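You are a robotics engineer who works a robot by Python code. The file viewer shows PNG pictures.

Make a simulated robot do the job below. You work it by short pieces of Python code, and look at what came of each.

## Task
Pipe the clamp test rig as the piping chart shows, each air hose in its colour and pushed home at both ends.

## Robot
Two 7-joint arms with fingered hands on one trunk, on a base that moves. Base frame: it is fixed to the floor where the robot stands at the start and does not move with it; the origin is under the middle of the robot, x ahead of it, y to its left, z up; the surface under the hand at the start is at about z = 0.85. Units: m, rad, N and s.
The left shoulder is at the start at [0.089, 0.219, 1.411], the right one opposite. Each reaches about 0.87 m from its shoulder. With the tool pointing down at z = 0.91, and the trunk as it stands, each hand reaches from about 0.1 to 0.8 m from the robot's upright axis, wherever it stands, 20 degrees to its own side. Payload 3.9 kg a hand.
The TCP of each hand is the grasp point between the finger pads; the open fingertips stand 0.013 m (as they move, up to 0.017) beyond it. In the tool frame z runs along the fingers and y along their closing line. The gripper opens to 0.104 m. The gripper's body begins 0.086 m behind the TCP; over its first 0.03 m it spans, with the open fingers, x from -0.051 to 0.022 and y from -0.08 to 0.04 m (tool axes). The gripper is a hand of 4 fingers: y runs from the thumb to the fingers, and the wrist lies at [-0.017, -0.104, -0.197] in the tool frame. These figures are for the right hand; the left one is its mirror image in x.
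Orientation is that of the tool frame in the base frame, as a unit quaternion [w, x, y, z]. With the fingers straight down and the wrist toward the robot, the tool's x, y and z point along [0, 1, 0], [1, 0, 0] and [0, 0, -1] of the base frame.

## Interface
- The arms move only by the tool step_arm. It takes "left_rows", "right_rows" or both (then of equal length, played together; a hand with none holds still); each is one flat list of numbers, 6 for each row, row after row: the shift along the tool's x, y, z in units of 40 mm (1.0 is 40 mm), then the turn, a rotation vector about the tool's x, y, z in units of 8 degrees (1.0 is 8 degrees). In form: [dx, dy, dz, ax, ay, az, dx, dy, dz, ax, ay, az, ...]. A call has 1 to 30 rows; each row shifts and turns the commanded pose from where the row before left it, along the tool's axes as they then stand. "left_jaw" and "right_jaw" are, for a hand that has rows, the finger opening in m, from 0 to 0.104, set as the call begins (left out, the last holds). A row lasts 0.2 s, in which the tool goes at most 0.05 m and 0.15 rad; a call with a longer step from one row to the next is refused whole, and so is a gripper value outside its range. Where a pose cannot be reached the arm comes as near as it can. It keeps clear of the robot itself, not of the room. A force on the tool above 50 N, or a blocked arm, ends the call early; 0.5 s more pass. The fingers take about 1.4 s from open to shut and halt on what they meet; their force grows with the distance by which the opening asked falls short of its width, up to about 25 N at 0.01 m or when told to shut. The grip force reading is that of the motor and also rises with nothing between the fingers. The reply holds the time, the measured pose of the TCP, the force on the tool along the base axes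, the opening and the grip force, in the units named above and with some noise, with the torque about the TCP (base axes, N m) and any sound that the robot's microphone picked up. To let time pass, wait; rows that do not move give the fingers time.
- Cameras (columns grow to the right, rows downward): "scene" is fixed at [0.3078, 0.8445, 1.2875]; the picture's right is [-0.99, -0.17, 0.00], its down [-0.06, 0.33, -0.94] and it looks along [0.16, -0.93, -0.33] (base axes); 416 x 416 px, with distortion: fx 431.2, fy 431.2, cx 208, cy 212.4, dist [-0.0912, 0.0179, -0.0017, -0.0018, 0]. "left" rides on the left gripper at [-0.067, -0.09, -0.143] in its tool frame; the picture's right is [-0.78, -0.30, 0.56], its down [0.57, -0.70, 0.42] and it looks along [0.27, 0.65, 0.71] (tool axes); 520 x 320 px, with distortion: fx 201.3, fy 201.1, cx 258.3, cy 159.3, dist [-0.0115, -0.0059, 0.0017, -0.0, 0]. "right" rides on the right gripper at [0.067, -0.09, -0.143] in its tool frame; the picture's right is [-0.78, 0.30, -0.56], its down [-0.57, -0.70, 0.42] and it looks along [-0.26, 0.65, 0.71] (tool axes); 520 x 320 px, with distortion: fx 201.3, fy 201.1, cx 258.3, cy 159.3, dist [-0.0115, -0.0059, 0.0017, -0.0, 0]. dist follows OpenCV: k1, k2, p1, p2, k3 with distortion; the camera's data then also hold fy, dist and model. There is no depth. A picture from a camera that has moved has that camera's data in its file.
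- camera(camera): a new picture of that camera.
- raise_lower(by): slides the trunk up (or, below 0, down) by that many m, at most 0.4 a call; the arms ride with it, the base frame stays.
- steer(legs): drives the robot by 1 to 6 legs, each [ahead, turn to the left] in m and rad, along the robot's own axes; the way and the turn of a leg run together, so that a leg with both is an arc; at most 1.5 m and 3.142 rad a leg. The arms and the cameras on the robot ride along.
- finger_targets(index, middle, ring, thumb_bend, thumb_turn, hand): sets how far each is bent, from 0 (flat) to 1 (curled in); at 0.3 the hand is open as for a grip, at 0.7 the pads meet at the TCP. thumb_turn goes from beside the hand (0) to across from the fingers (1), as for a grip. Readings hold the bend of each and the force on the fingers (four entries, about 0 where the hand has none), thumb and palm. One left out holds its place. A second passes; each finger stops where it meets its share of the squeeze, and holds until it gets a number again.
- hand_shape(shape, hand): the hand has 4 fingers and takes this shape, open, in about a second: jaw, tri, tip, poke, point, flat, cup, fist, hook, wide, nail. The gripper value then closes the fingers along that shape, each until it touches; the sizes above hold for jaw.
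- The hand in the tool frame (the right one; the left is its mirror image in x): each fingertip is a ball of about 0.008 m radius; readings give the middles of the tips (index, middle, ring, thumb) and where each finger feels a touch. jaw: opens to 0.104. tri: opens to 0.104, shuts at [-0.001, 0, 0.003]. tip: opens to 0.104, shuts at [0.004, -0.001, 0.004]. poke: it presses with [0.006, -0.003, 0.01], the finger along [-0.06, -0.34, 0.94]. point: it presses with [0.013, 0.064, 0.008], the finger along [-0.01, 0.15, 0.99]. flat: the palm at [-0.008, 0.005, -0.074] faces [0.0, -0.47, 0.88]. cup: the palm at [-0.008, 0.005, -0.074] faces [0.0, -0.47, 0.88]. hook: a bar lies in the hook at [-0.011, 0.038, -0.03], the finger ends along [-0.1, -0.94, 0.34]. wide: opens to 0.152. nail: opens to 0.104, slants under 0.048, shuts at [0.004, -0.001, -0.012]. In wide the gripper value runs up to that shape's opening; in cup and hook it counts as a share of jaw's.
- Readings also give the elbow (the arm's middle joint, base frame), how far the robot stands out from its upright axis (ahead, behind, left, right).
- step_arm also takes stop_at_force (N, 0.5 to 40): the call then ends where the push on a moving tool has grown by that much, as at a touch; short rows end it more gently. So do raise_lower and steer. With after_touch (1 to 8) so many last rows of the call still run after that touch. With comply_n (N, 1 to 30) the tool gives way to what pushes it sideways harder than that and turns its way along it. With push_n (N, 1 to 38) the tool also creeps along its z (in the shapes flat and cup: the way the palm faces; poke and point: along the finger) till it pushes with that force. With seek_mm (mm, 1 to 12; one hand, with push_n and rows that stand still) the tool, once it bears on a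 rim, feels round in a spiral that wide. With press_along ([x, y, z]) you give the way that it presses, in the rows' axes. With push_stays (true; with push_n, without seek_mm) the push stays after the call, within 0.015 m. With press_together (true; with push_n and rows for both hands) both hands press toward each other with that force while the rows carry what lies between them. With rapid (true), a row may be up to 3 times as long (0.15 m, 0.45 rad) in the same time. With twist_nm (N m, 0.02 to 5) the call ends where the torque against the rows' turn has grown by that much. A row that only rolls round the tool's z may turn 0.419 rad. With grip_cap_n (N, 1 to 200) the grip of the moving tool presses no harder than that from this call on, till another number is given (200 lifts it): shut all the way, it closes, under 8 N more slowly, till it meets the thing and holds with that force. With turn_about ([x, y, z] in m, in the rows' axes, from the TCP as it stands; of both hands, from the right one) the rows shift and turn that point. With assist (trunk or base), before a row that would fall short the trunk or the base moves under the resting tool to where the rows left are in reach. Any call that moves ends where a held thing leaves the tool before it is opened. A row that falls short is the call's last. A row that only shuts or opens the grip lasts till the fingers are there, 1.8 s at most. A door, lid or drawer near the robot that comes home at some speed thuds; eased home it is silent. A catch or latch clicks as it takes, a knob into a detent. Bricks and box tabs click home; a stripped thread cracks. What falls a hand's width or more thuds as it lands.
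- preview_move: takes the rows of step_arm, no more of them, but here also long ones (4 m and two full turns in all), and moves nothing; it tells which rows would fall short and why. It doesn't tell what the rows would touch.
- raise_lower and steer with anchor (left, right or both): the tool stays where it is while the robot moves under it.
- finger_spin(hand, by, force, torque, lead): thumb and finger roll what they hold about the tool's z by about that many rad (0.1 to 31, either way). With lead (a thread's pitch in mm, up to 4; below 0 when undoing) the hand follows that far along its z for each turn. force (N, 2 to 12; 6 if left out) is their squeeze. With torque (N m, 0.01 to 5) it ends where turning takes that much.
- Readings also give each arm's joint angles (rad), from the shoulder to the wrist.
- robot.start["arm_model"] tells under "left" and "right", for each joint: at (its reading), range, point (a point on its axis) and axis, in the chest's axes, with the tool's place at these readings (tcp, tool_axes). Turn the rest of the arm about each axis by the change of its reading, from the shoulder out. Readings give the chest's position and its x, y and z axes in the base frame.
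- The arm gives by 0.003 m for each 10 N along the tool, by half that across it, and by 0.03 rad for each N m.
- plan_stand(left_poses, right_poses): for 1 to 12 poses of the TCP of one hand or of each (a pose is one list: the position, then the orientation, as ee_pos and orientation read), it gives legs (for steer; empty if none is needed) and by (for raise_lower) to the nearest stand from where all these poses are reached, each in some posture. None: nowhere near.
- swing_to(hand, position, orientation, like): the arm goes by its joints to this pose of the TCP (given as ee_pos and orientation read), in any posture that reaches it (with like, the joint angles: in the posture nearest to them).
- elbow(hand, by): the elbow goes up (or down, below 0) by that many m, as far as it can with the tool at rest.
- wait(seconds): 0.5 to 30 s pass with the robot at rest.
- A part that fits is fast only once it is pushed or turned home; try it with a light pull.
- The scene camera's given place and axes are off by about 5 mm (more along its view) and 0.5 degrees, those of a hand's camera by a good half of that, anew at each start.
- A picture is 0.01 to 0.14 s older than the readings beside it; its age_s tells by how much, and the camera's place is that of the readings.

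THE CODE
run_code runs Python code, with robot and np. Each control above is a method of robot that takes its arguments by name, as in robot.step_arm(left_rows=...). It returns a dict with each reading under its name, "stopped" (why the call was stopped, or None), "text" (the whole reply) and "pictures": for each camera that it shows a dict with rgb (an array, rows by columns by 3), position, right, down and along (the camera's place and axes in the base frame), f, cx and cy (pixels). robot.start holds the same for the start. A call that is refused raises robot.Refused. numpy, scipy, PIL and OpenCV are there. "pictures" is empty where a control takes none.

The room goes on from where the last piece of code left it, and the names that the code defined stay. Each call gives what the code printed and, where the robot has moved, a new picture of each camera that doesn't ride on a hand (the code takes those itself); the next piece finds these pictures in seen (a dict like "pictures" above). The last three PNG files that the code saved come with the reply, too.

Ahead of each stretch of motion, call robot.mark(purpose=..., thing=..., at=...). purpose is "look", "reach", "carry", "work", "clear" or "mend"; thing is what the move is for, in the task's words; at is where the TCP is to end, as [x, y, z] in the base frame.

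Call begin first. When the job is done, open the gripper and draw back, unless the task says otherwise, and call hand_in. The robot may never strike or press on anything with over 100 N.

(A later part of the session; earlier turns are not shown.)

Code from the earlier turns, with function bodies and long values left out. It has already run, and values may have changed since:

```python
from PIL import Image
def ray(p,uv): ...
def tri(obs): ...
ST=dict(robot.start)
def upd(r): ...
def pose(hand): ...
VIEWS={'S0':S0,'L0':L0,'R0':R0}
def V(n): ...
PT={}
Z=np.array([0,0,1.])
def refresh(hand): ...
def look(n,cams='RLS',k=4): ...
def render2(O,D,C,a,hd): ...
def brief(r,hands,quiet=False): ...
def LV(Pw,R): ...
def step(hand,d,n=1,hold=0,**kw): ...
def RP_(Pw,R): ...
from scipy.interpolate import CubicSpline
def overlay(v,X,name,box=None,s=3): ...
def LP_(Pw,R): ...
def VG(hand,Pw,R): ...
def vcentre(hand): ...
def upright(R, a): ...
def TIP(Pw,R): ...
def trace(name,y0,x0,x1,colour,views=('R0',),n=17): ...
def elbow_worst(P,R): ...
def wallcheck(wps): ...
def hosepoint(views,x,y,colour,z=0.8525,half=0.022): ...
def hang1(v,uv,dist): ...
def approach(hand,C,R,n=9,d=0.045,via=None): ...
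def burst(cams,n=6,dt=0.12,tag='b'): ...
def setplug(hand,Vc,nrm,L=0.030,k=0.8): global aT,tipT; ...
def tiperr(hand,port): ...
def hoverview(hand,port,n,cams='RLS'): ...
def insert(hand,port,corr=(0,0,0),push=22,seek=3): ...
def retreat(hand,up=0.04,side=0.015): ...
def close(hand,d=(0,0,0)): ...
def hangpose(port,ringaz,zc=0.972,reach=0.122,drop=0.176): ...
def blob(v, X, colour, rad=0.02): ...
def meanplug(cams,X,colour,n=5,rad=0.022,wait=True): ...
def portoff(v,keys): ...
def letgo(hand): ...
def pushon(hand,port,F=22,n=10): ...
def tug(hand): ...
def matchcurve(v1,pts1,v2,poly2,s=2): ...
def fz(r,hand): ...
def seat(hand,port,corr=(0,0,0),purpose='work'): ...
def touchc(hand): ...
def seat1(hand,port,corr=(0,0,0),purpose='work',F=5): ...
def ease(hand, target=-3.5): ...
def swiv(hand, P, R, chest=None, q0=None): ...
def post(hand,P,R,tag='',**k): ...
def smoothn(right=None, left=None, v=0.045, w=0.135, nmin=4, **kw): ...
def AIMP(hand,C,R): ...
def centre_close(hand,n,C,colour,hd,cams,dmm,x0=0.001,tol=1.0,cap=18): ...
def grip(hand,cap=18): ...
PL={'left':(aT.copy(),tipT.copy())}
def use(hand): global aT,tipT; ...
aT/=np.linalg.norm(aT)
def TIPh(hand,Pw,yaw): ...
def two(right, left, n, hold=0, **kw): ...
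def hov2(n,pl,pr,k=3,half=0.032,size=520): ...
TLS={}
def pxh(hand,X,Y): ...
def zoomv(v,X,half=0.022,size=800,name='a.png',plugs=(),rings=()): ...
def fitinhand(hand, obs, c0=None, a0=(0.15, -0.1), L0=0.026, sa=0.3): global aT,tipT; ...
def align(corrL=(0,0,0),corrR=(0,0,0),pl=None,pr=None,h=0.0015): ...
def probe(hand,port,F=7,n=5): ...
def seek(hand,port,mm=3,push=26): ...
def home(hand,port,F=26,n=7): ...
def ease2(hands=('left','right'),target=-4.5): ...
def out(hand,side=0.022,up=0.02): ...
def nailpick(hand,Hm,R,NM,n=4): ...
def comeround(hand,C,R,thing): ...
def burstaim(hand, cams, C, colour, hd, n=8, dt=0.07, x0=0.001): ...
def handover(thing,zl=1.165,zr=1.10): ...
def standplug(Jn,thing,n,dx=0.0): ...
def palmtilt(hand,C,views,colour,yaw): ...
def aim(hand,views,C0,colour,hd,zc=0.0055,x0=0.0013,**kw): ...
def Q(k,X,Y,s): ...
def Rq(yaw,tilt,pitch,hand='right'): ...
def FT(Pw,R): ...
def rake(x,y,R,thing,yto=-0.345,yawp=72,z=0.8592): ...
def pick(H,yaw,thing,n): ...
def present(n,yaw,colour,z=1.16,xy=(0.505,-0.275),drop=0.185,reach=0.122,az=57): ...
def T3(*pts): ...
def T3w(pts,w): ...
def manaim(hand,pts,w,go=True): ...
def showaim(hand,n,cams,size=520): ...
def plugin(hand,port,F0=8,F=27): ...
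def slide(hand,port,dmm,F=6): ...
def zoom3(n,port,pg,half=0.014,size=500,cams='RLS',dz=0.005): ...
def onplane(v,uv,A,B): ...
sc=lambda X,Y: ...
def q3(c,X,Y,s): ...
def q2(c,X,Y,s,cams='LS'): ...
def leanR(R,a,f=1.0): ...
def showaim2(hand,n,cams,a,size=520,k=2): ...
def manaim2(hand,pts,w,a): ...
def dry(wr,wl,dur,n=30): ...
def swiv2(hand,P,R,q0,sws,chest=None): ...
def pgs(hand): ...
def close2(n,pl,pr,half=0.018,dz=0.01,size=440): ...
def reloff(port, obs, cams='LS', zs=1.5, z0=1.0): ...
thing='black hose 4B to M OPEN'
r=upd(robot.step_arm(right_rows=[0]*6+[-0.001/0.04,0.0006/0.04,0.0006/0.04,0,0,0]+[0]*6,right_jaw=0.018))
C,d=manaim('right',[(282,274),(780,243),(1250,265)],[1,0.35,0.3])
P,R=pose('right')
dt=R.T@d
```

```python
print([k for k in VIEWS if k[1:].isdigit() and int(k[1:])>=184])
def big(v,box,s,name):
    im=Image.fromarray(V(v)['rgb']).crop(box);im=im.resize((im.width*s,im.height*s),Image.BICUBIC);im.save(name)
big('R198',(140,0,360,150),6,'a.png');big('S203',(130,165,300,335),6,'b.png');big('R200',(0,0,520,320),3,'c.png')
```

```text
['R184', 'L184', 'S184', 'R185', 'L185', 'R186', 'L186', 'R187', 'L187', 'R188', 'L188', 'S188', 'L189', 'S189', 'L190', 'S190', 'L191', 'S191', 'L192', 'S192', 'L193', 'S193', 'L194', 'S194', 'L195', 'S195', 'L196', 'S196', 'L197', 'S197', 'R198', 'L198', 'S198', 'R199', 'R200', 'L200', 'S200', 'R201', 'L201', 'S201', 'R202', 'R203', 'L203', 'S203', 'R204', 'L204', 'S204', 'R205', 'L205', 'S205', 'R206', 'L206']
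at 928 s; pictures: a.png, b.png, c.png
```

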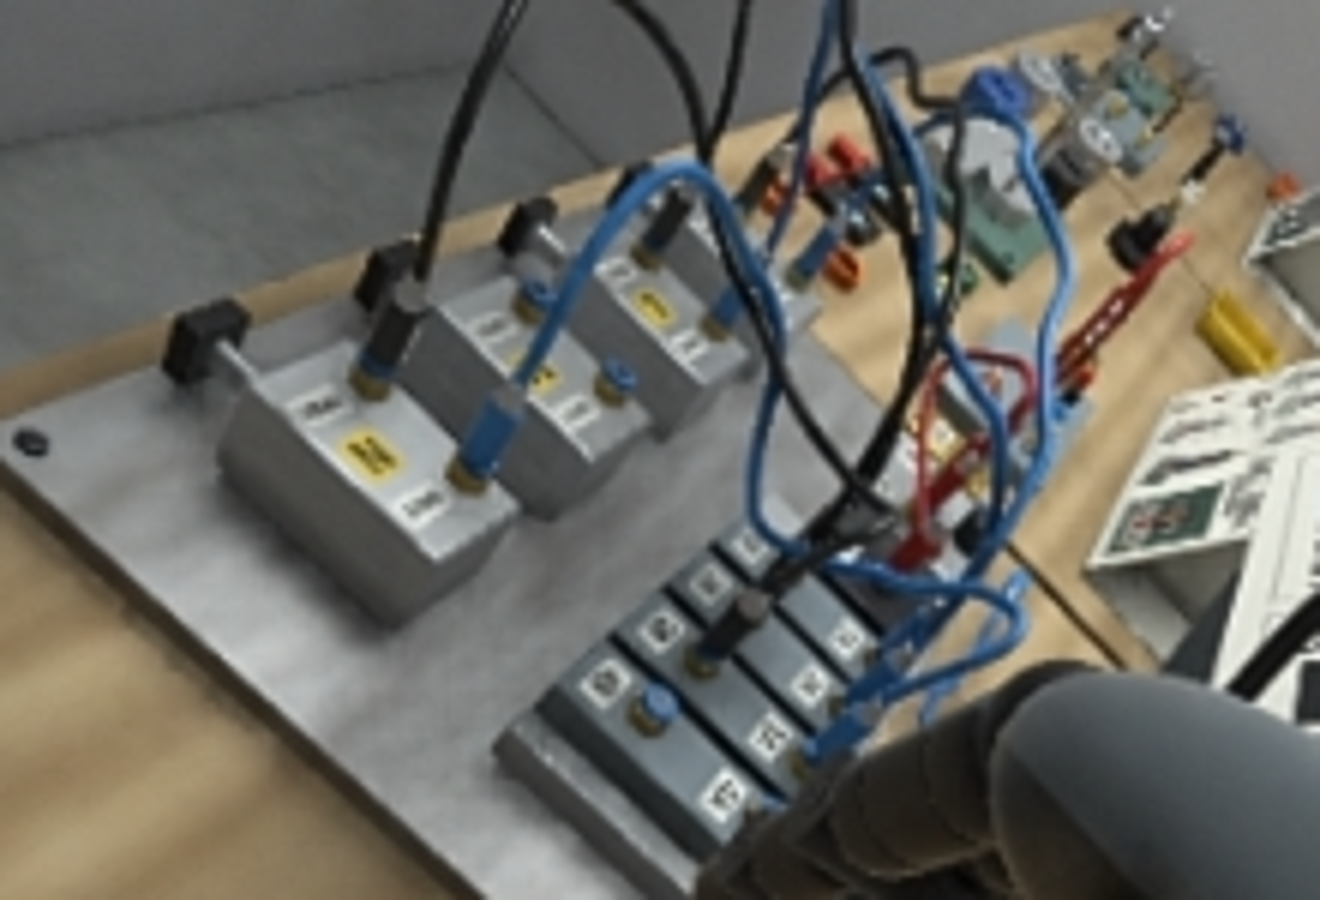

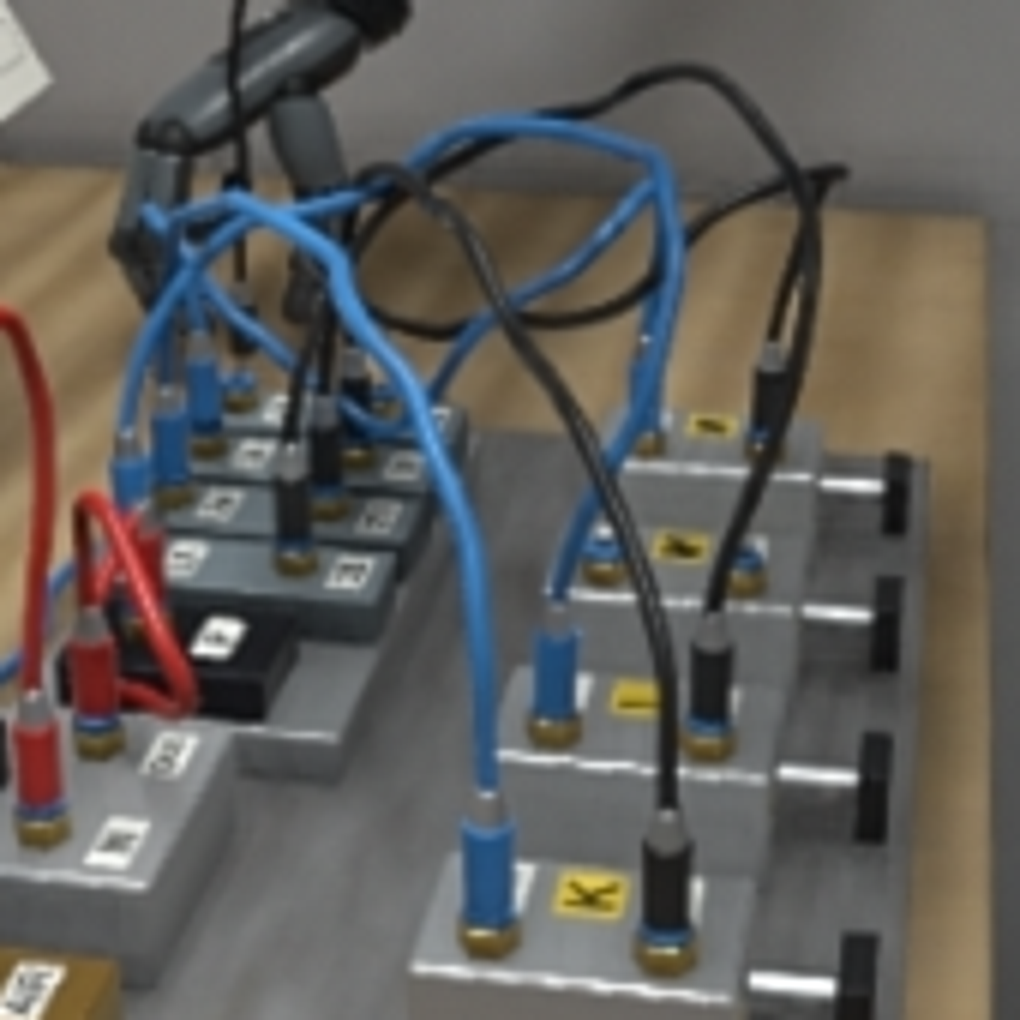

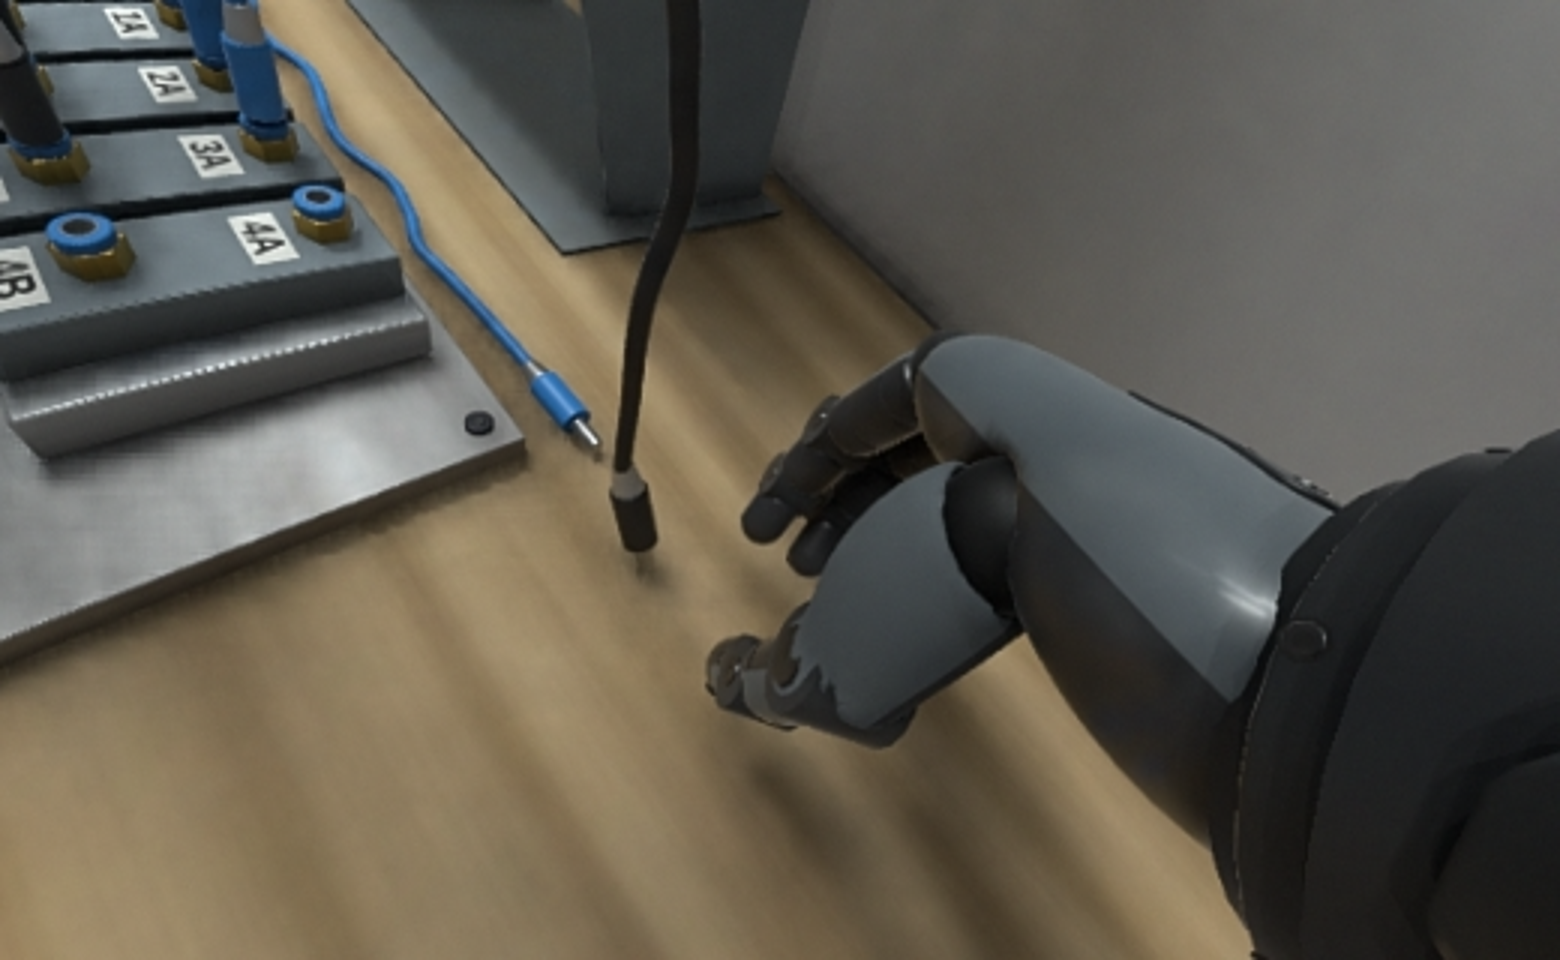

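```python
sS=lambda X,Y:(130+(X+.5)/6-.5,165+(Y+.5)/6-.5);sR=lambda X,Y:(140+(X+.5)/6-.5,(Y+.5)/6-.5)
def dens(ps,f,n=120):
    ps=np.array([f(*p) for p in ps]);s=np.r_[0,np.cumsum(np.linalg.norm(np.diff(ps,axis=0),axis=1))];return CubicSpline(s,ps)(np.linspace(0,s[-1],n))
def match(vA,pa,vB,pb):
    A,B=V(vA),V(vB);da=np.array([ray(A,u) for u in pa]);db=np.array([ray(B,u) for u in pb]);w=B['position']-A['position']
    N=np.cross(da[:,None],db[None]);D=abs(N@w)/np.linalg.norm(N,axis=2)
    Cc=np.minimum(D,0.02);S_=np.zeros_like(Cc);S_[0]=np.cumsum(Cc[0]);S_[:,0]=np.cumsum(Cc[:,0])
    for i in range(1,len(pa)):
        for j in range(1,len(pb)): S_[i,j]=Cc[i,j]+min(S_[i-1,j],S_[i,j-1],S_[i-1,j-1])
    i,j=len(pa)-1,len(pb)-1;o=[]
    while i>0 and j>0:
        o.append((i,j));k=np.argmin([S_[i-1,j-1],S_[i-1,j],S_[i,j-1]]);i,j=[(i-1,j-1),(i-1,j),(i,j-1)][k]
    X=np.array([tri([(A,pa[i]),(B,pb[j])])[0] for i,j in o[::-1]]);e=np.array([D[i,j] for i,j in o[::-1]]);return X,e
TR={'3B-NO':([(770,345),(800,240),(840,172),(760,190),(690,240),(650,290),(560,320),(450,330),(380,320),(345,290),(355,350)],[(408,290),(450,150),(510,10),(565,-35),(620,0),(690,90),(705,180),(745,300),(800,410),(860,490),(890,520),(820,550),(755,600)]),
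'3A-NS':([(645,345),(655,250),(650,185),(590,250),(510,305),(450,360),(420,410),(385,428),(330,395),(260,340),(200,285),(148,210),(185,260),(200,340)],[(515,390),(570,280),(630,190),(685,168),(730,220),(775,310),(765,420),(760,520),(800,548),(900,585),(990,595),(1020,630),(950,675),(880,700),(850,720)]),
'1B-LO':([(712,615),(760,480),(810,320),(812,210),(760,120),(690,72),(600,105),(480,145),(390,205),(330,290),(295,440)],[(680,190),(720,120),(745,0),(780,-110),(825,-100),(845,0),(870,100),(905,200),(920,320),(890,420),(850,490)]),
'1A-LS':([(558,605),(600,480),(660,350),(678,250),(660,160),(580,130),(490,120),(420,160),(330,205),(240,225),(170,290),(128,430)],[(745,275),(790,170),(815,70),(832,-5),(860,50),(910,150),(935,290),(960,370),(995,440),(1000,520),(960,590),(925,630)])}
NOW={}
for k,(ps,pr) in TR.items():
    X,e=match('S203',dens(ps,sS),'R198',dens(pr,sR));NOW[k]=X;print(k,'err',(np.median(e)*1000).round(1));print(X[::12].round(3).tolist())
```

```text
3B-NO err 0.7
[[0.346, -0.066, 0.959], [0.334, -0.05, 0.987], [0.322, -0.031, 1.011], [0.319, 0.003, 1.034], [0.345, 0.025, 1.031], [0.365, 0.04, 1.018], [0.381, 0.047, 0.999], [0.408, 0.04, 0.988], [0.438, 0.031, 0.98], [0.468, 0.022, 0.975], [0.495, 0.002, 0.982], [0.496, -0.021, 0.966]]
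3A-NS err 0.5
[[0.387, -0.052, 0.95], [0.384, -0.052, 0.991], [0.381, -0.028, 1.013], [0.392, 0.01, 1.015], [0.416, 0.037, 0.996], [0.443, 0.035, 0.972], [0.468, 0.021, 0.937], [0.503, 0.008, 0.95], [0.531, 0.005, 0.969], [0.562, -0.011, 0.997], [0.559, -0.036, 0.976], [0.551, -0.041, 0.94]]
1B-LO err 0.6
[[0.345, 0.162, 0.947], [0.337, 0.179, 0.98], [0.327, 0.169, 1.011], [0.321, 0.143, 1.037], [0.328, 0.111, 1.062], [0.354, 0.074, 1.081], [0.381, 0.054, 1.074], [0.406, 0.049, 1.06], [0.432, 0.044, 1.05], [0.458, 0.046, 1.033], [0.478, 0.045, 1.008], [0.487, 0.058, 0.982]]
1A-LS err 0.6
[[0.391, 0.15, 0.947], [0.381, 0.161, 0.98], [0.368, 0.166, 1.011], [0.361, 0.144, 1.036], [0.368, 0.098, 1.058], [0.4, 0.062, 1.061], [0.431, 0.044, 1.058], [0.456, 0.043, 1.041], [0.484, 0.04, 1.025], [0.518, 0.042, 1.015], [0.542, 0.054, 0.989], [0.552, 0.057, 0.958]]
at 928 s; pictures: none, as the robot has not moved
```

```python
c0=touchc('right');a=np.array([-0.22,-0.1,1]);a/=np.linalg.norm(a);PL['right']=(a,c0+a*0.027)
c0=touchc('left');a=np.array([0.11,-0.12,1]);a/=np.linalg.norm(a);PL['left']=(a,c0+a*0.0275);print(c0)
wr=[TIPh('right',p,y) for p,y in(([0.578,-0.208,0.915],32),([0.545,-0.15,0.97],33),([0.51,-0.10,0.985],30),([0.495,-0.08,0.975],28),([0.4925,-0.0756,0.95],26),(PT['4B']+Z*0.008,25))]
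wl=[TIPh('left',p,y) for p,y in(([0.48,-0.055,1.155],-12),([0.385,0.0,1.108],3),([0.337,0.034,1.06],12),([0.321,0.047,1.015],15),([0.322,0.052,0.958],15),(PT['MO']+Z*0.008,15))]
dur=[1.2,1.1,0.9,0.7,0.8,0.9];wallcheck(wr);print(dry(wr,wl,dur,26))
```

```text
[-0.0004  0.0034  0.0025]
  worst elbow y -0.46 wrist y -0.329 reach 0.406 0.564
['   right max step 0.022 0.029', '   worst elbow -0.46', '   left max step 0.03 0.067', "left hand would fall short: row 14, 15, 16, 17 (row 14: the arm would meet the robot's body; short by 0.006 m and 0.017 rad; another posture of the arm reaches the last pose; with assist the robot looks for a place from which the rows are in reach)"]
at 928 s; pictures: scene
```

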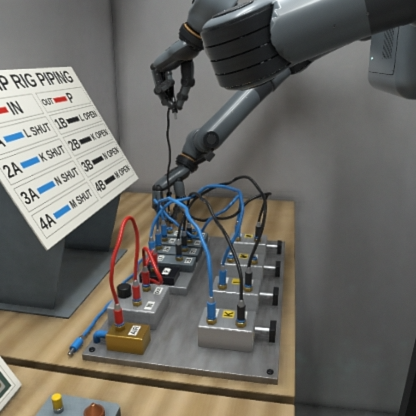

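```python
for ys,dx in (((-12,-5,-5,0,5,10),0),((-12,10,25,30,30,25),0),((-12,3,12,15,15,15),0.01),((-12,-12,-15,-12,0,10),0),((-12,10,25,30,30,25),0.008)):
    wl=[TIPh('left',p,y) for p,y in zip(([0.48,-0.055,1.155],[0.385+dx,0.0,1.108],[0.337+dx,0.034,1.06],[0.321+dx,0.047,1.015],[0.322+dx/2,0.052,0.958],PT['MO']+Z*0.008),ys)]
    print(ys,dx,dry(wr,wl,dur,26)[-1][:170])
```

```text
(-12, -5, -5, 0, 5, 10) 0 left hand would fall short: row 14, 15, 16 (row 14: the arm would meet the robot's body; short by 0.02 m and 0.0 rad; another posture of the arm reaches the last pose; wi
(-12, 10, 25, 30, 30, 25) 0 left hand would fall short: row 14, 15, 16 (row 14: the arm would meet the robot's body; short by 0.009 m and 0.035 rad; another posture of the arm reaches the last pose;
(-12, 3, 12, 15, 15, 15) 0.01 left hand would fall short: row 15, 16 (row 15: the arm would meet the robot's body; short by 0.004 m and 0.0 rad; another posture of the arm reaches the last pose; with 
(-12, -12, -15, -12, 0, 10) 0 left hand would fall short: row 13, 14, 15, 16 (row 13: the arm would meet the robot's body; short by 0.017 m and 0.017 rad; another posture of the arm reaches the last p
(-12, 10, 25, 30, 30, 25) 0.008 every row is in reach
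at 928 s; pictures: scene
```

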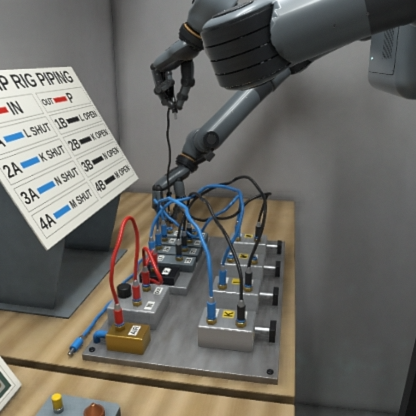

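```python
robot.mark(purpose='carry',thing=thing,at=[float(x) for x in wl[-1][0]])
r=two(wr,wl,26,hold=3,dur=dur);look(207,'RLS',3)
for h_,p_ in(('left','MO'),('right','4B')): use(h_);print(h_,(tiperr(h_,p_)*1000).round(1),touchc(h_),ST[h_+'_touch'])
zoom3(207,'MO',pgs('left'),half=0.03,size=500,dz=0.024,cams='RLS');Image.open('a.png').save('c.png');TLL={k:list(TLS[k]) for k in 'RLS'}
zoom3(207,'4B',pgs('right'),half=0.03,size=500,dz=0.024,cams='RLS');TLR={k:list(TLS[k]) for k in 'RLS'}
Image.fromarray(np.vstack([V('R207')['rgb'],V('L207')['rgb']])).resize((1040,1280),Image.BICUBIC).save('b.png')
```

```text
right max step 0.022 0.029
   worst elbow -0.46
   left max step 0.028 0.102
   plug distance [0.34 0.32 0.3  0.26 0.24 0.22 0.21 0.21 0.2 ]
  935.0 right [0.4918, -0.0765, 0.9505] F [-0.2, -0.5, -0.3] open 0.0045 grip 18.1 ff [12.1, 10.7, 0.0, 0.0, 15.8, 0.0]
  935.0 left [0.3412, 0.0601, 0.9512] F [0.1, -0.3, 1.2] open 0.0015 grip 12.7 ff [10.0, 8.1, 0.1, 0.0, 10.2, 0.1]
   err right [-0.2  0.5  0.7]
   err left [ 0.9 -1.2  1.2]
left [ 1.  -1.   9.2] [0.0002 0.0037 0.0031] [[-0.0046, 0.008, 0.0042], [0.0065, 0.003, 0.0021], None, [0.0, -0.0026, 0.0031]]
right [-0.3  0.4  8.7] [-0.0005  0.0027  0.0041] [[0.0041, 0.0075, 0.0029], [-0.007, 0.0025, 0.0061], None, [0.0, -0.0038, 0.0033]]
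code155:3: RuntimeWarning: divide by zero encountered in divide
  lo,hi=np.percentile(A,[8,92]);G=A.mean(2,keepdims=True);B=np.clip((G-lo)/(hi-lo)*230+10+(A-G)*3.5,0,255).astype(np.uint8)
code155:3: RuntimeWarning: invalid value encountered in divide
  lo,hi=np.percentile(A,[8,92]);G=A.mean(2,keepdims=True);B=np.clip((G-lo)/(hi-lo)*230+10+(A-G)*3.5,0,255).astype(np.uint8)
code155:3: RuntimeWarning: invalid value encountered in cast
  lo,hi=np.percentile(A,[8,92]);G=A.mean(2,keepdims=True);B=np.clip((G-lo)/(hi-lo)*230+10+(A-G)*3.5,0,255).astype(np.uint8)
at 935 s; pictures: scene, c.png, a.png, b.png
```

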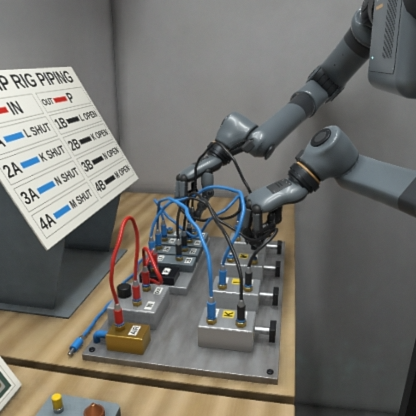

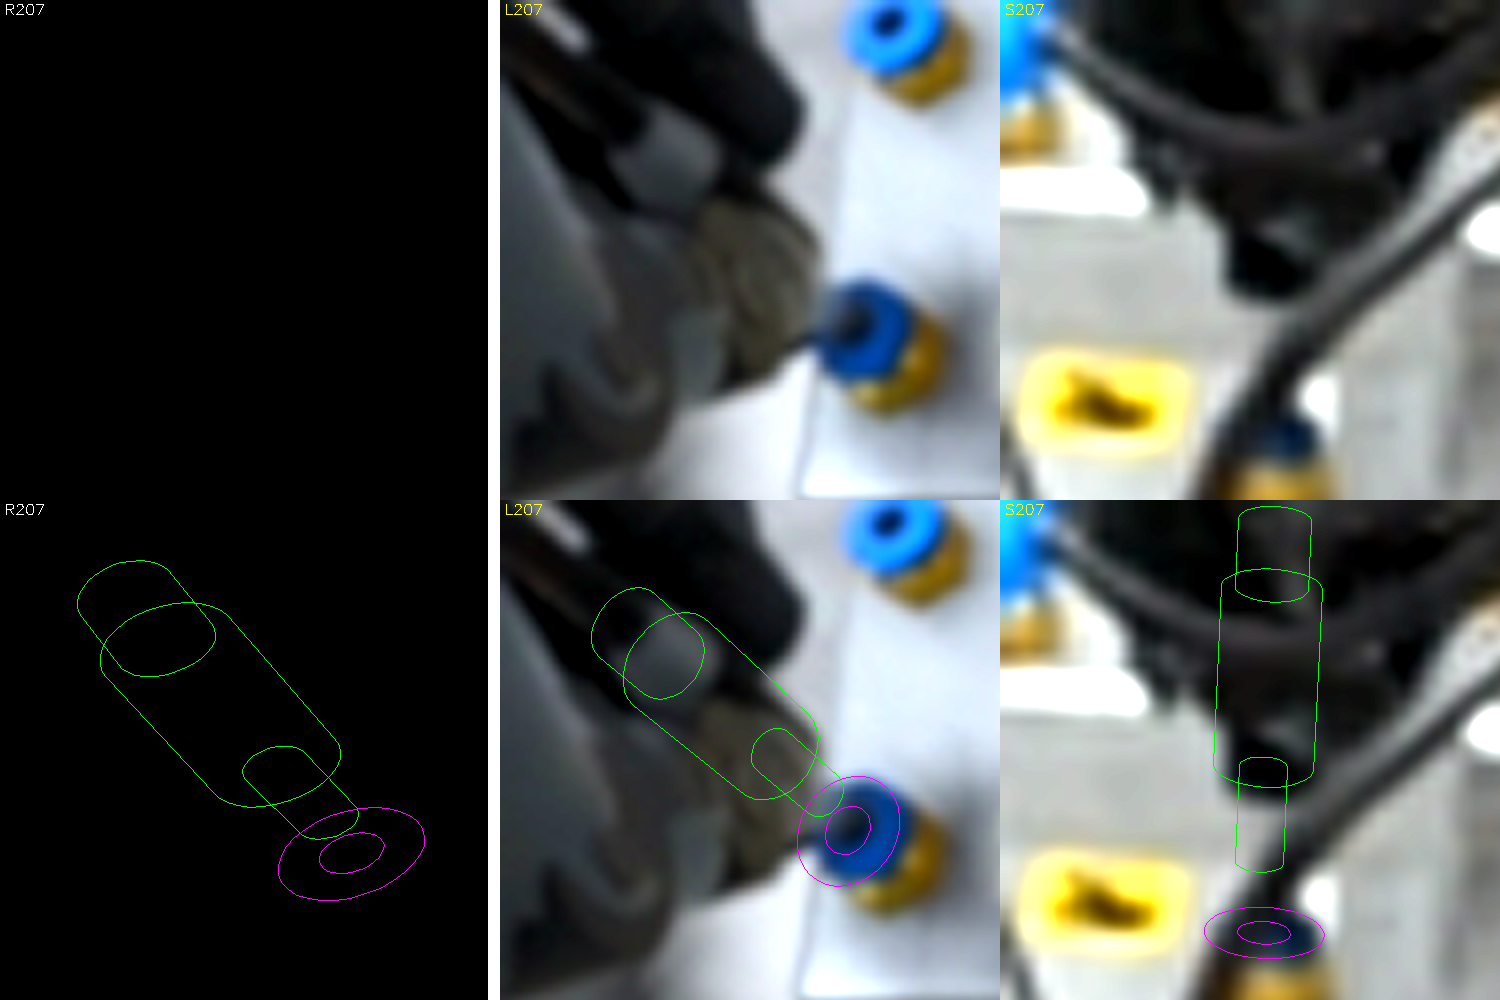

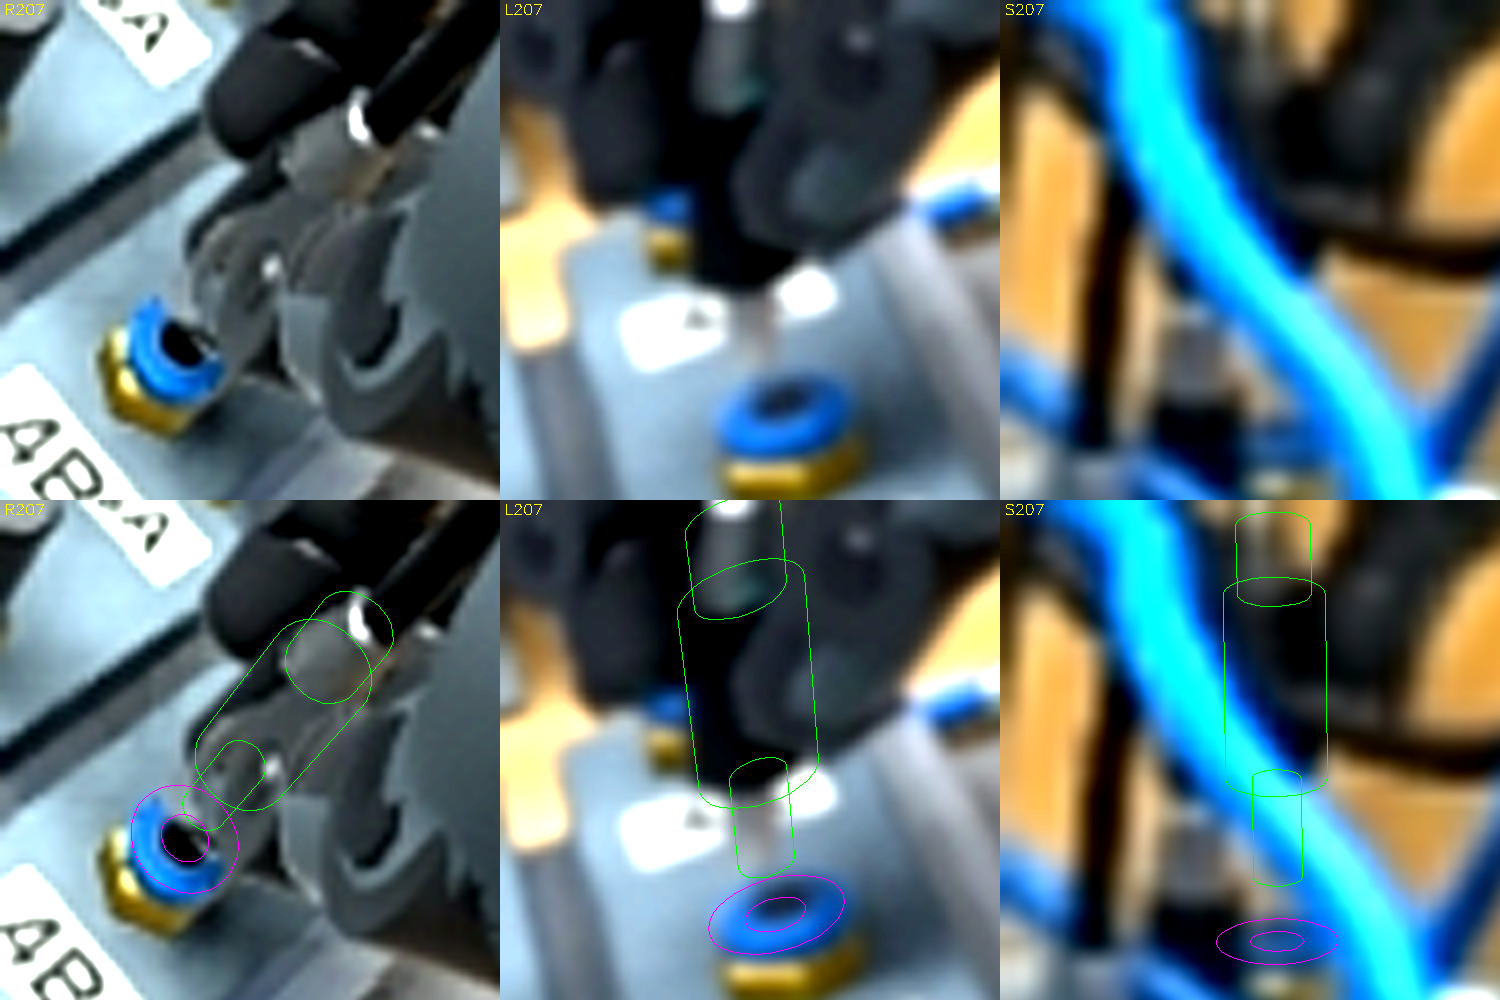

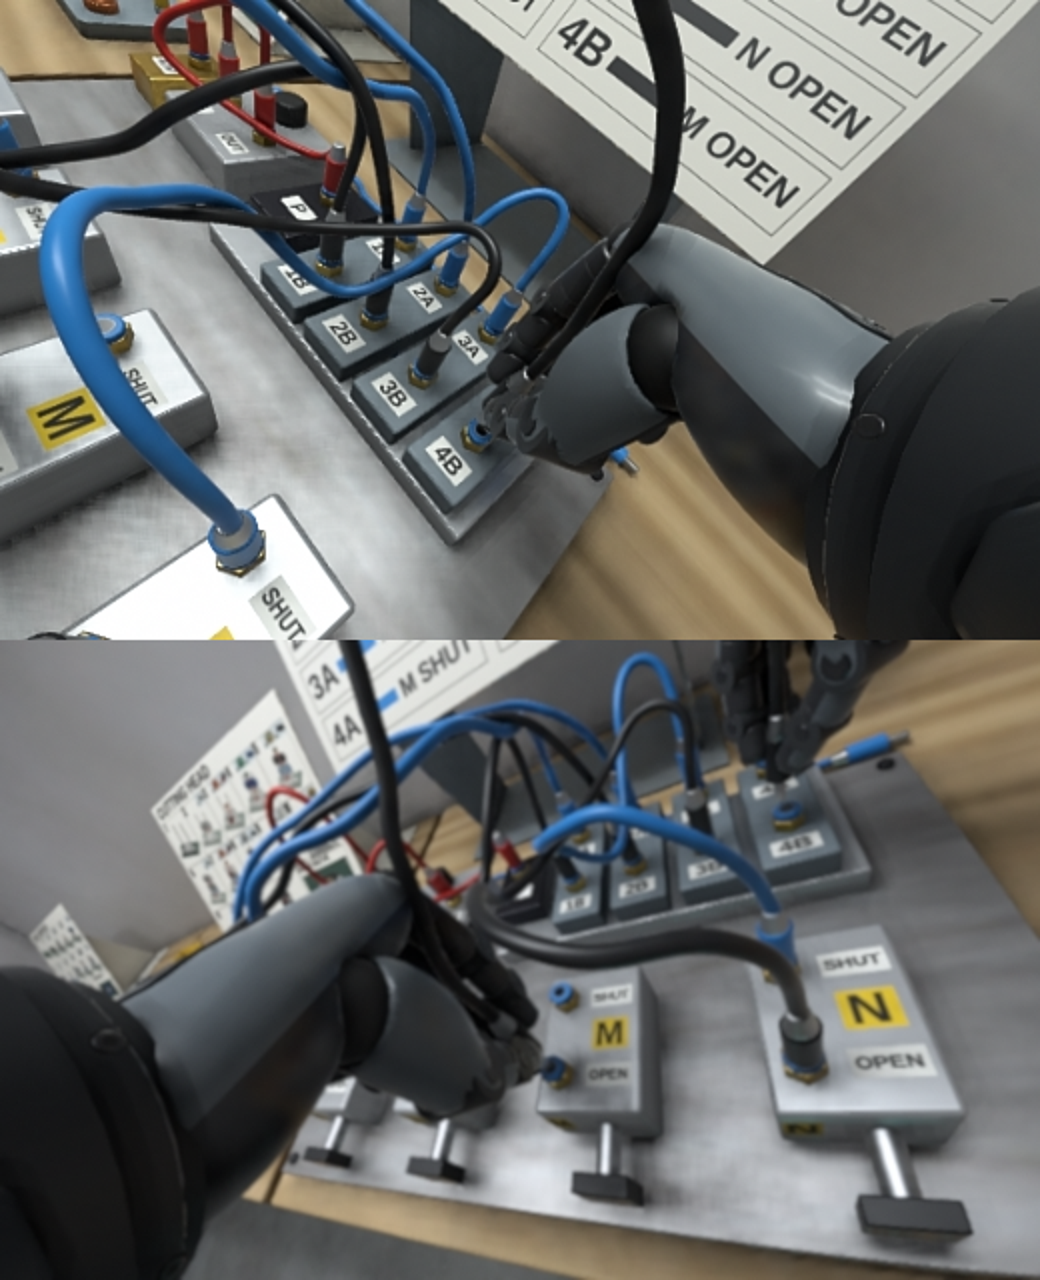

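```python
TLS.update(TLL)
fitinhand('left',[q3('L',826,303,0.0),q3('L',630,128,0.047),q3('L',775,190,'e'),q3('L',812,235,'e'),q3('S',1270,283,0.0125),q3('S',1297,70,0.043)],a0=(0.11,-0.12),L0=0.028,sa=0.1)
print((tiperr('left','MO')*1000).round(1),pose('left')[1]@aT)
TLS.update(TLR)
# the left camera sees port 4B 7 px right and 11 px above its stored place: take that out of its observations
fitinhand('right',[q3('R',189,236,'e'),q3('R',236,188,'e'),q3('R',372,122,0.047),q3('L',755-7,356+11,0.0),q3('L',750-7,268+11,0.0125),q3('L',730-7,8+11,0.047)],a0=(-0.2,-0.1),L0=0.027,sa=0.1)
print((tiperr('right','4B')*1000).round(1),pose('right')[1]@aT)
zoom3(207,'MO',pgs('left'),half=0.03,size=450,dz=0.024,cams='LS');A=np.array(Image.open('a.png'))[450:]
zoom3(207,'4B',pgs('right'),half=0.03,size=450,dz=0.024,cams='RL');B=np.array(Image.open('a.png'))[450:];Image.fromarray(np.hstack([A,B])).save('a.png')
print(ST['left_fingertips'])
```

```text
c0 [0.2 3.7 3.1] x [ 0.12 -0.12 28.68  0.11 -0.65] res [-0.5  0.5 -0.3  0.8  0.2 -1.2 -0.3  0.4 -2.2 -1.2] tip [ 3.8 -0.3 31.4]
[ 0.4 -0.2  7.3] [-0.002   0.0176 -0.9998]
  c0 [-0.5  2.7  4.1] x [-0.18 -0.09 28.39 -0.23  0.95] res [ 0.1 -0.7 -1.2 -0.5  0.3  0.   0.4  0.6  1.3 -1.3] tip [-5.7  1.1 31.9]
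[1.3 2.1 7.5] [-0.011   0.0387 -0.9992]
[[-0.0073, 0.0123, 0.0051], [0.0114, 0.0004, 0.0017], [0.0305, -0.0054, -0.0648], [-0.0003, -0.009, 0.0024]]
at 935 s; pictures: a.png
```

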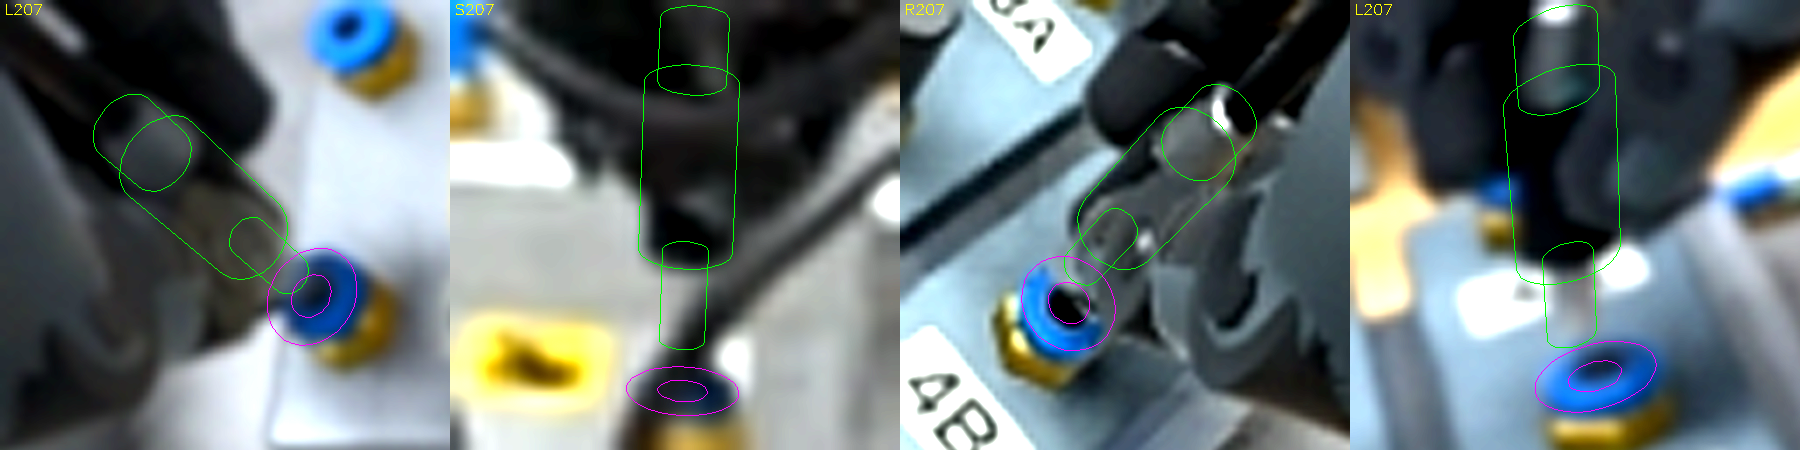

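```python
align(corrL=(-0.5,0.3,0),corrR=(0,0.4,0),pl='MO',pr='4B',h=0.0025);look(208,'RLS',3)
zoom3(208,'MO',pgs('left'),half=0.018,size=440,dz=0.01,cams='LS');A=np.array(Image.open('a.png'));TLL={k:list(TLS[k]) for k in 'LS'}
zoom3(208,'4B',pgs('right'),half=0.018,size=440,dz=0.01,cams='RL');B=np.array(Image.open('a.png'));TLR={k:list(TLS[k]) for k in 'RL'};Image.fromarray(np.hstack([A,B])).save('a.png');print(ST['left_fingertips'],ST['left_finger forces'])
```

```text
left tip-port mm [0.1 0.3 1.3]
   right tip-port mm [ 2.4 -0.   2.6]
[[-0.0073, 0.0123, 0.0051], [0.0114, 0.0004, 0.0017], [0.0305, -0.0054, -0.0648], [-0.0003, -0.009, 0.0024]] [10.1, 8.2, 0.0, 0.1, 10.3, 0.0]
at 936 s; pictures: scene, a.png
```

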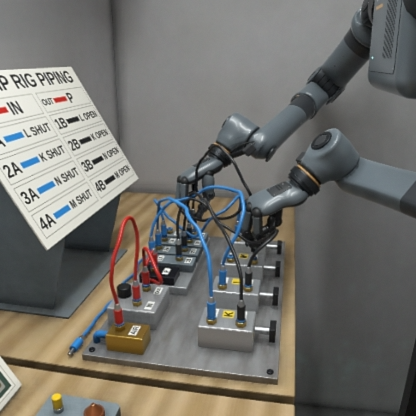

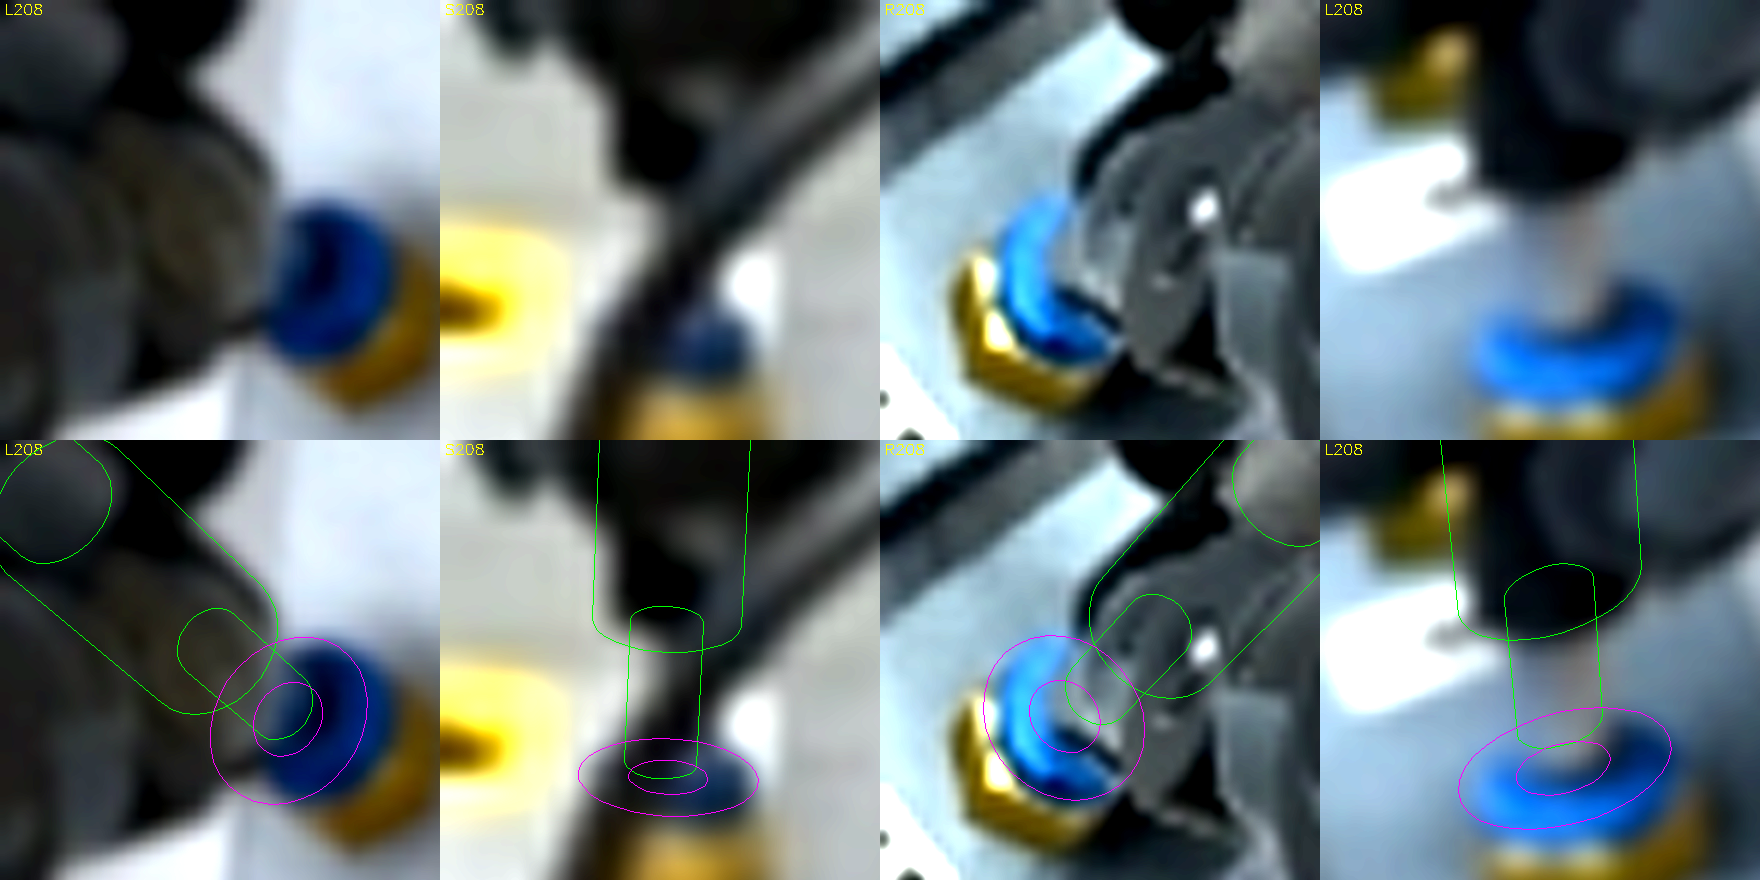

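```python
TLS.update(TLL);dl=reloff('MO',{'L':((272,265),(308,278)),'S':((679,316),(672,338))},z0=2.0)
TLS.update(TLR);dr=reloff('4B',{'R':((1083-880,268),(1076-880,283)),'L':((1568-880,312),(1576-880,330))},cams='RL',z0=2.0)
```

```text
tip-hole mm [-0.3  1.9  2.9] [ 0.1  0.6 -0.5 -0.   0.6]
tip-hole mm [0.3 0.4 1.9] [-0.   0.1 -0.1 -0.1 -0.1]
at 936 s; pictures: none, as the robot has not moved
```

```python
def insert(hand,port,gap):
    use(hand);z0=tiperr(hand,port)[2]*1000;dz=probe(hand,port,F=7)
    if dz<z0-gap-2.4:
        ok=home(hand,port,F=27,n=9)
    else: ok=seek(hand,port,mm=2.5,push=28)
    print(hand,'snap',ok);return ok
rows={}
for h_,d in(('left',[0.3,-1.6,-1.0]),('right',[-0.3,-0.4,-0.4])):
    P,R=refresh(h_);v=R.T@np.array(d)*0.001/0.04;rows[h_+'_rows']=[float(x) for x in v]+[0.]*9
upd(robot.step_arm(**rows))
okl=insert('left','MO',1.9)
```

```text
938.0 left [0.3406, 0.0582, 0.9412] F [-1.4, -0.3, 4.5] open 0.0 grip 18.1 ff [15.0, 10.5, 0.0, 0.0, 17.2, 0.0]
  dt 1.3 tip-port mm [ 0.4 -1.3 -4.2]
   mean F [-1.15, -0.34, 2.89] touch centre [-0.5  4.6  3.8]
  >> ['heard: snap']
  940.2 left [0.3402, 0.0571, 0.9255] F [-5.9, -1.5, 23.3] open 0.0 grip 18.1 ff [15.2, 17.2, 0.0, 0.1, 19.6, 0.0]
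  tip-port mm [  0.5  -2.8 -18.4]
left snap True
at 940 s; pictures: scene
```

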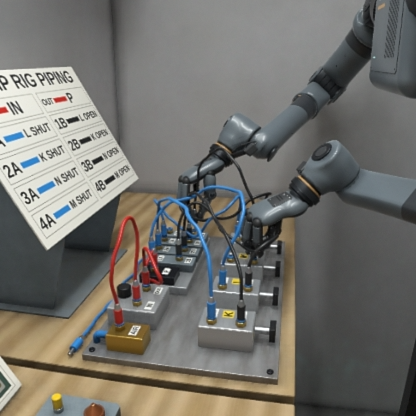

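```python
okr=insert('right','4B',1.5)
```

```text
944.5 right [0.4878, -0.077, 0.9421] F [-0.3, -0.6, 6.4] open 0.0049 grip 18.3 ff [14.8, 9.4, 0.0, 0.0, 16.6, 0.0]
  dt 4.3 tip-port mm [-1.2 -1.  -1.7]
   mean F [-0.27, -0.73, 3.82] touch centre [0.  1.8 3.3]
  946.5 right [0.49, -0.0767, 0.936] F [-1.5, -2.7, 26.3] open 0.0055 grip 18.3 ff [14.3, 8.7, 0.0, 0.0, 26.9, 0.1]
  tip-port mm [ 0.9 -0.4 -6. ]
right snap False
at 947 s; pictures: scene
```

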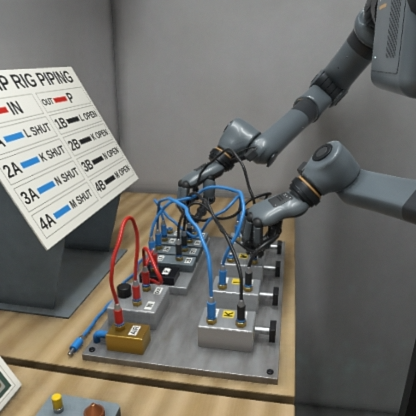

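```python
look(209,'RL',3);print(ST['right_force'],ST['right_fingertips'],ST['right_touch']);zoom3(209,'4B',pgs('right'),half=0.026,size=560,dz=0.016,cams='RL')
```

```text
[-1.5, -2.7, 26.3] [[0.0076, 0.0157, 0.0051], [-0.0112, 0.0016, 0.0004], [-0.0304, -0.0051, -0.0653], [0.0018, -0.0025, -0.0004]] [[0.0046, 0.0146, 0.0015], [-0.0061, 0.0073, -0.0007], None, [-0.0009, 0.0019, 0.0022]]
at 947 s; pictures: a.png
```

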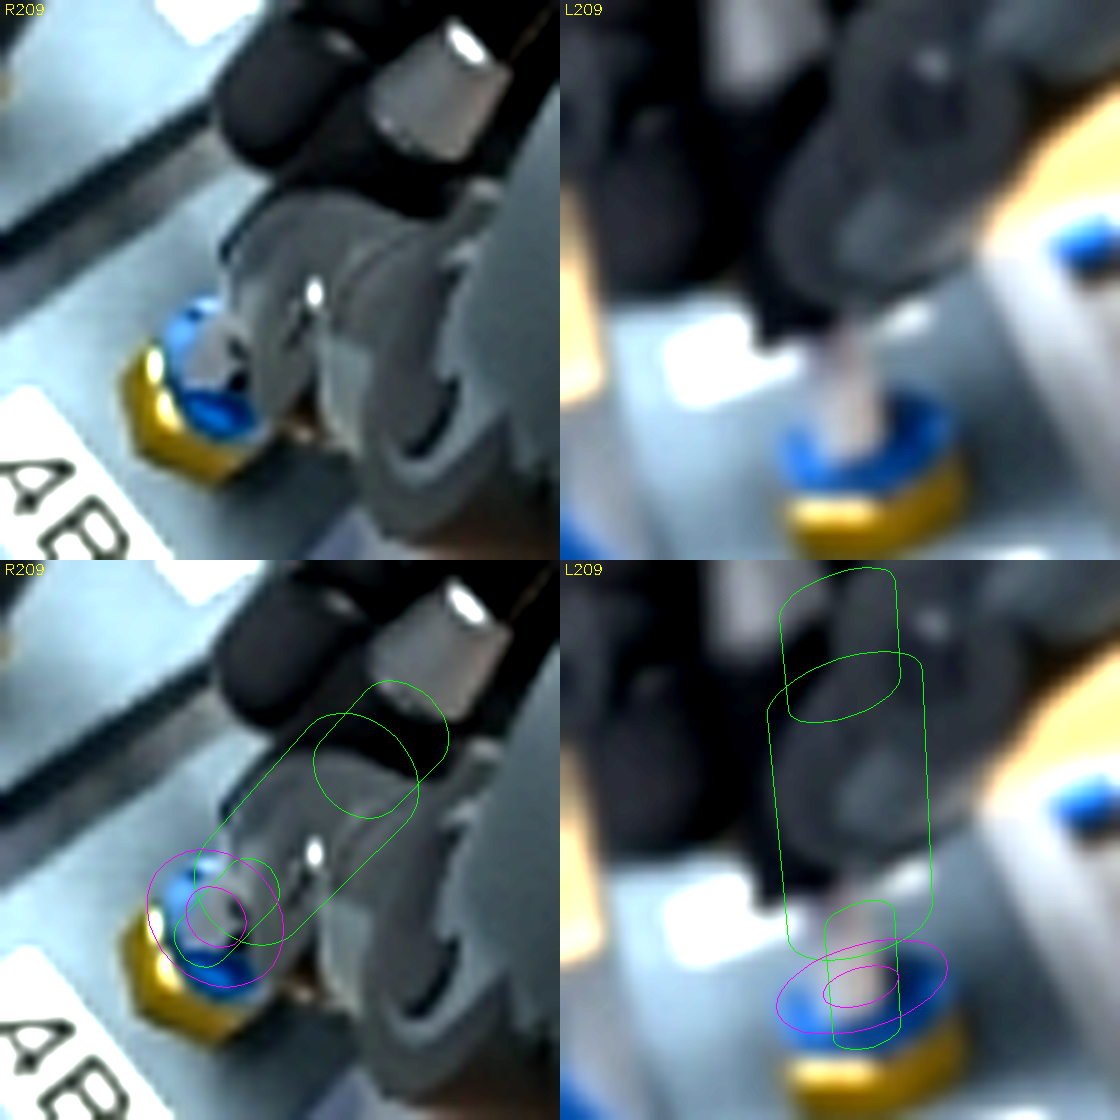

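```python
robot.mark(purpose='mend',thing='plug that landed on the rim of 4B',at=[float(x) for x in pose('right')[0]+Z*0.006])
step('right',[0,0,0.0115],n=3,hold=2);print(ST['right_fingertips'],ST['right_touch'],ST['right_mean force'] if 'right_mean force' in ST else '')
look(210,'RL',3);zoom3(210,'4B',pgs('right'),half=0.03,size=600,dz=0.022,cams='RL')
```

```text
947.6 right [0.4874, -0.0774, 0.9384] F [-0.5, -0.6, 7.9] open 0.0046 grip 17.5 ff [14.6, 9.4, 0.0, 0.0, 17.8, 0.0]
[[0.0076, 0.0157, 0.0051], [-0.0112, 0.0016, 0.0004], [-0.0304, -0.0051, -0.0653], [0.0002, -0.0033, -0.0003]] [[0.0053, 0.013, 0.0029], [-0.0059, 0.0079, 0.001], None, [-0.0003, 0.002, 0.0016]] [-0.31, -0.38, 7.55]
at 948 s; pictures: scene, a.png
```

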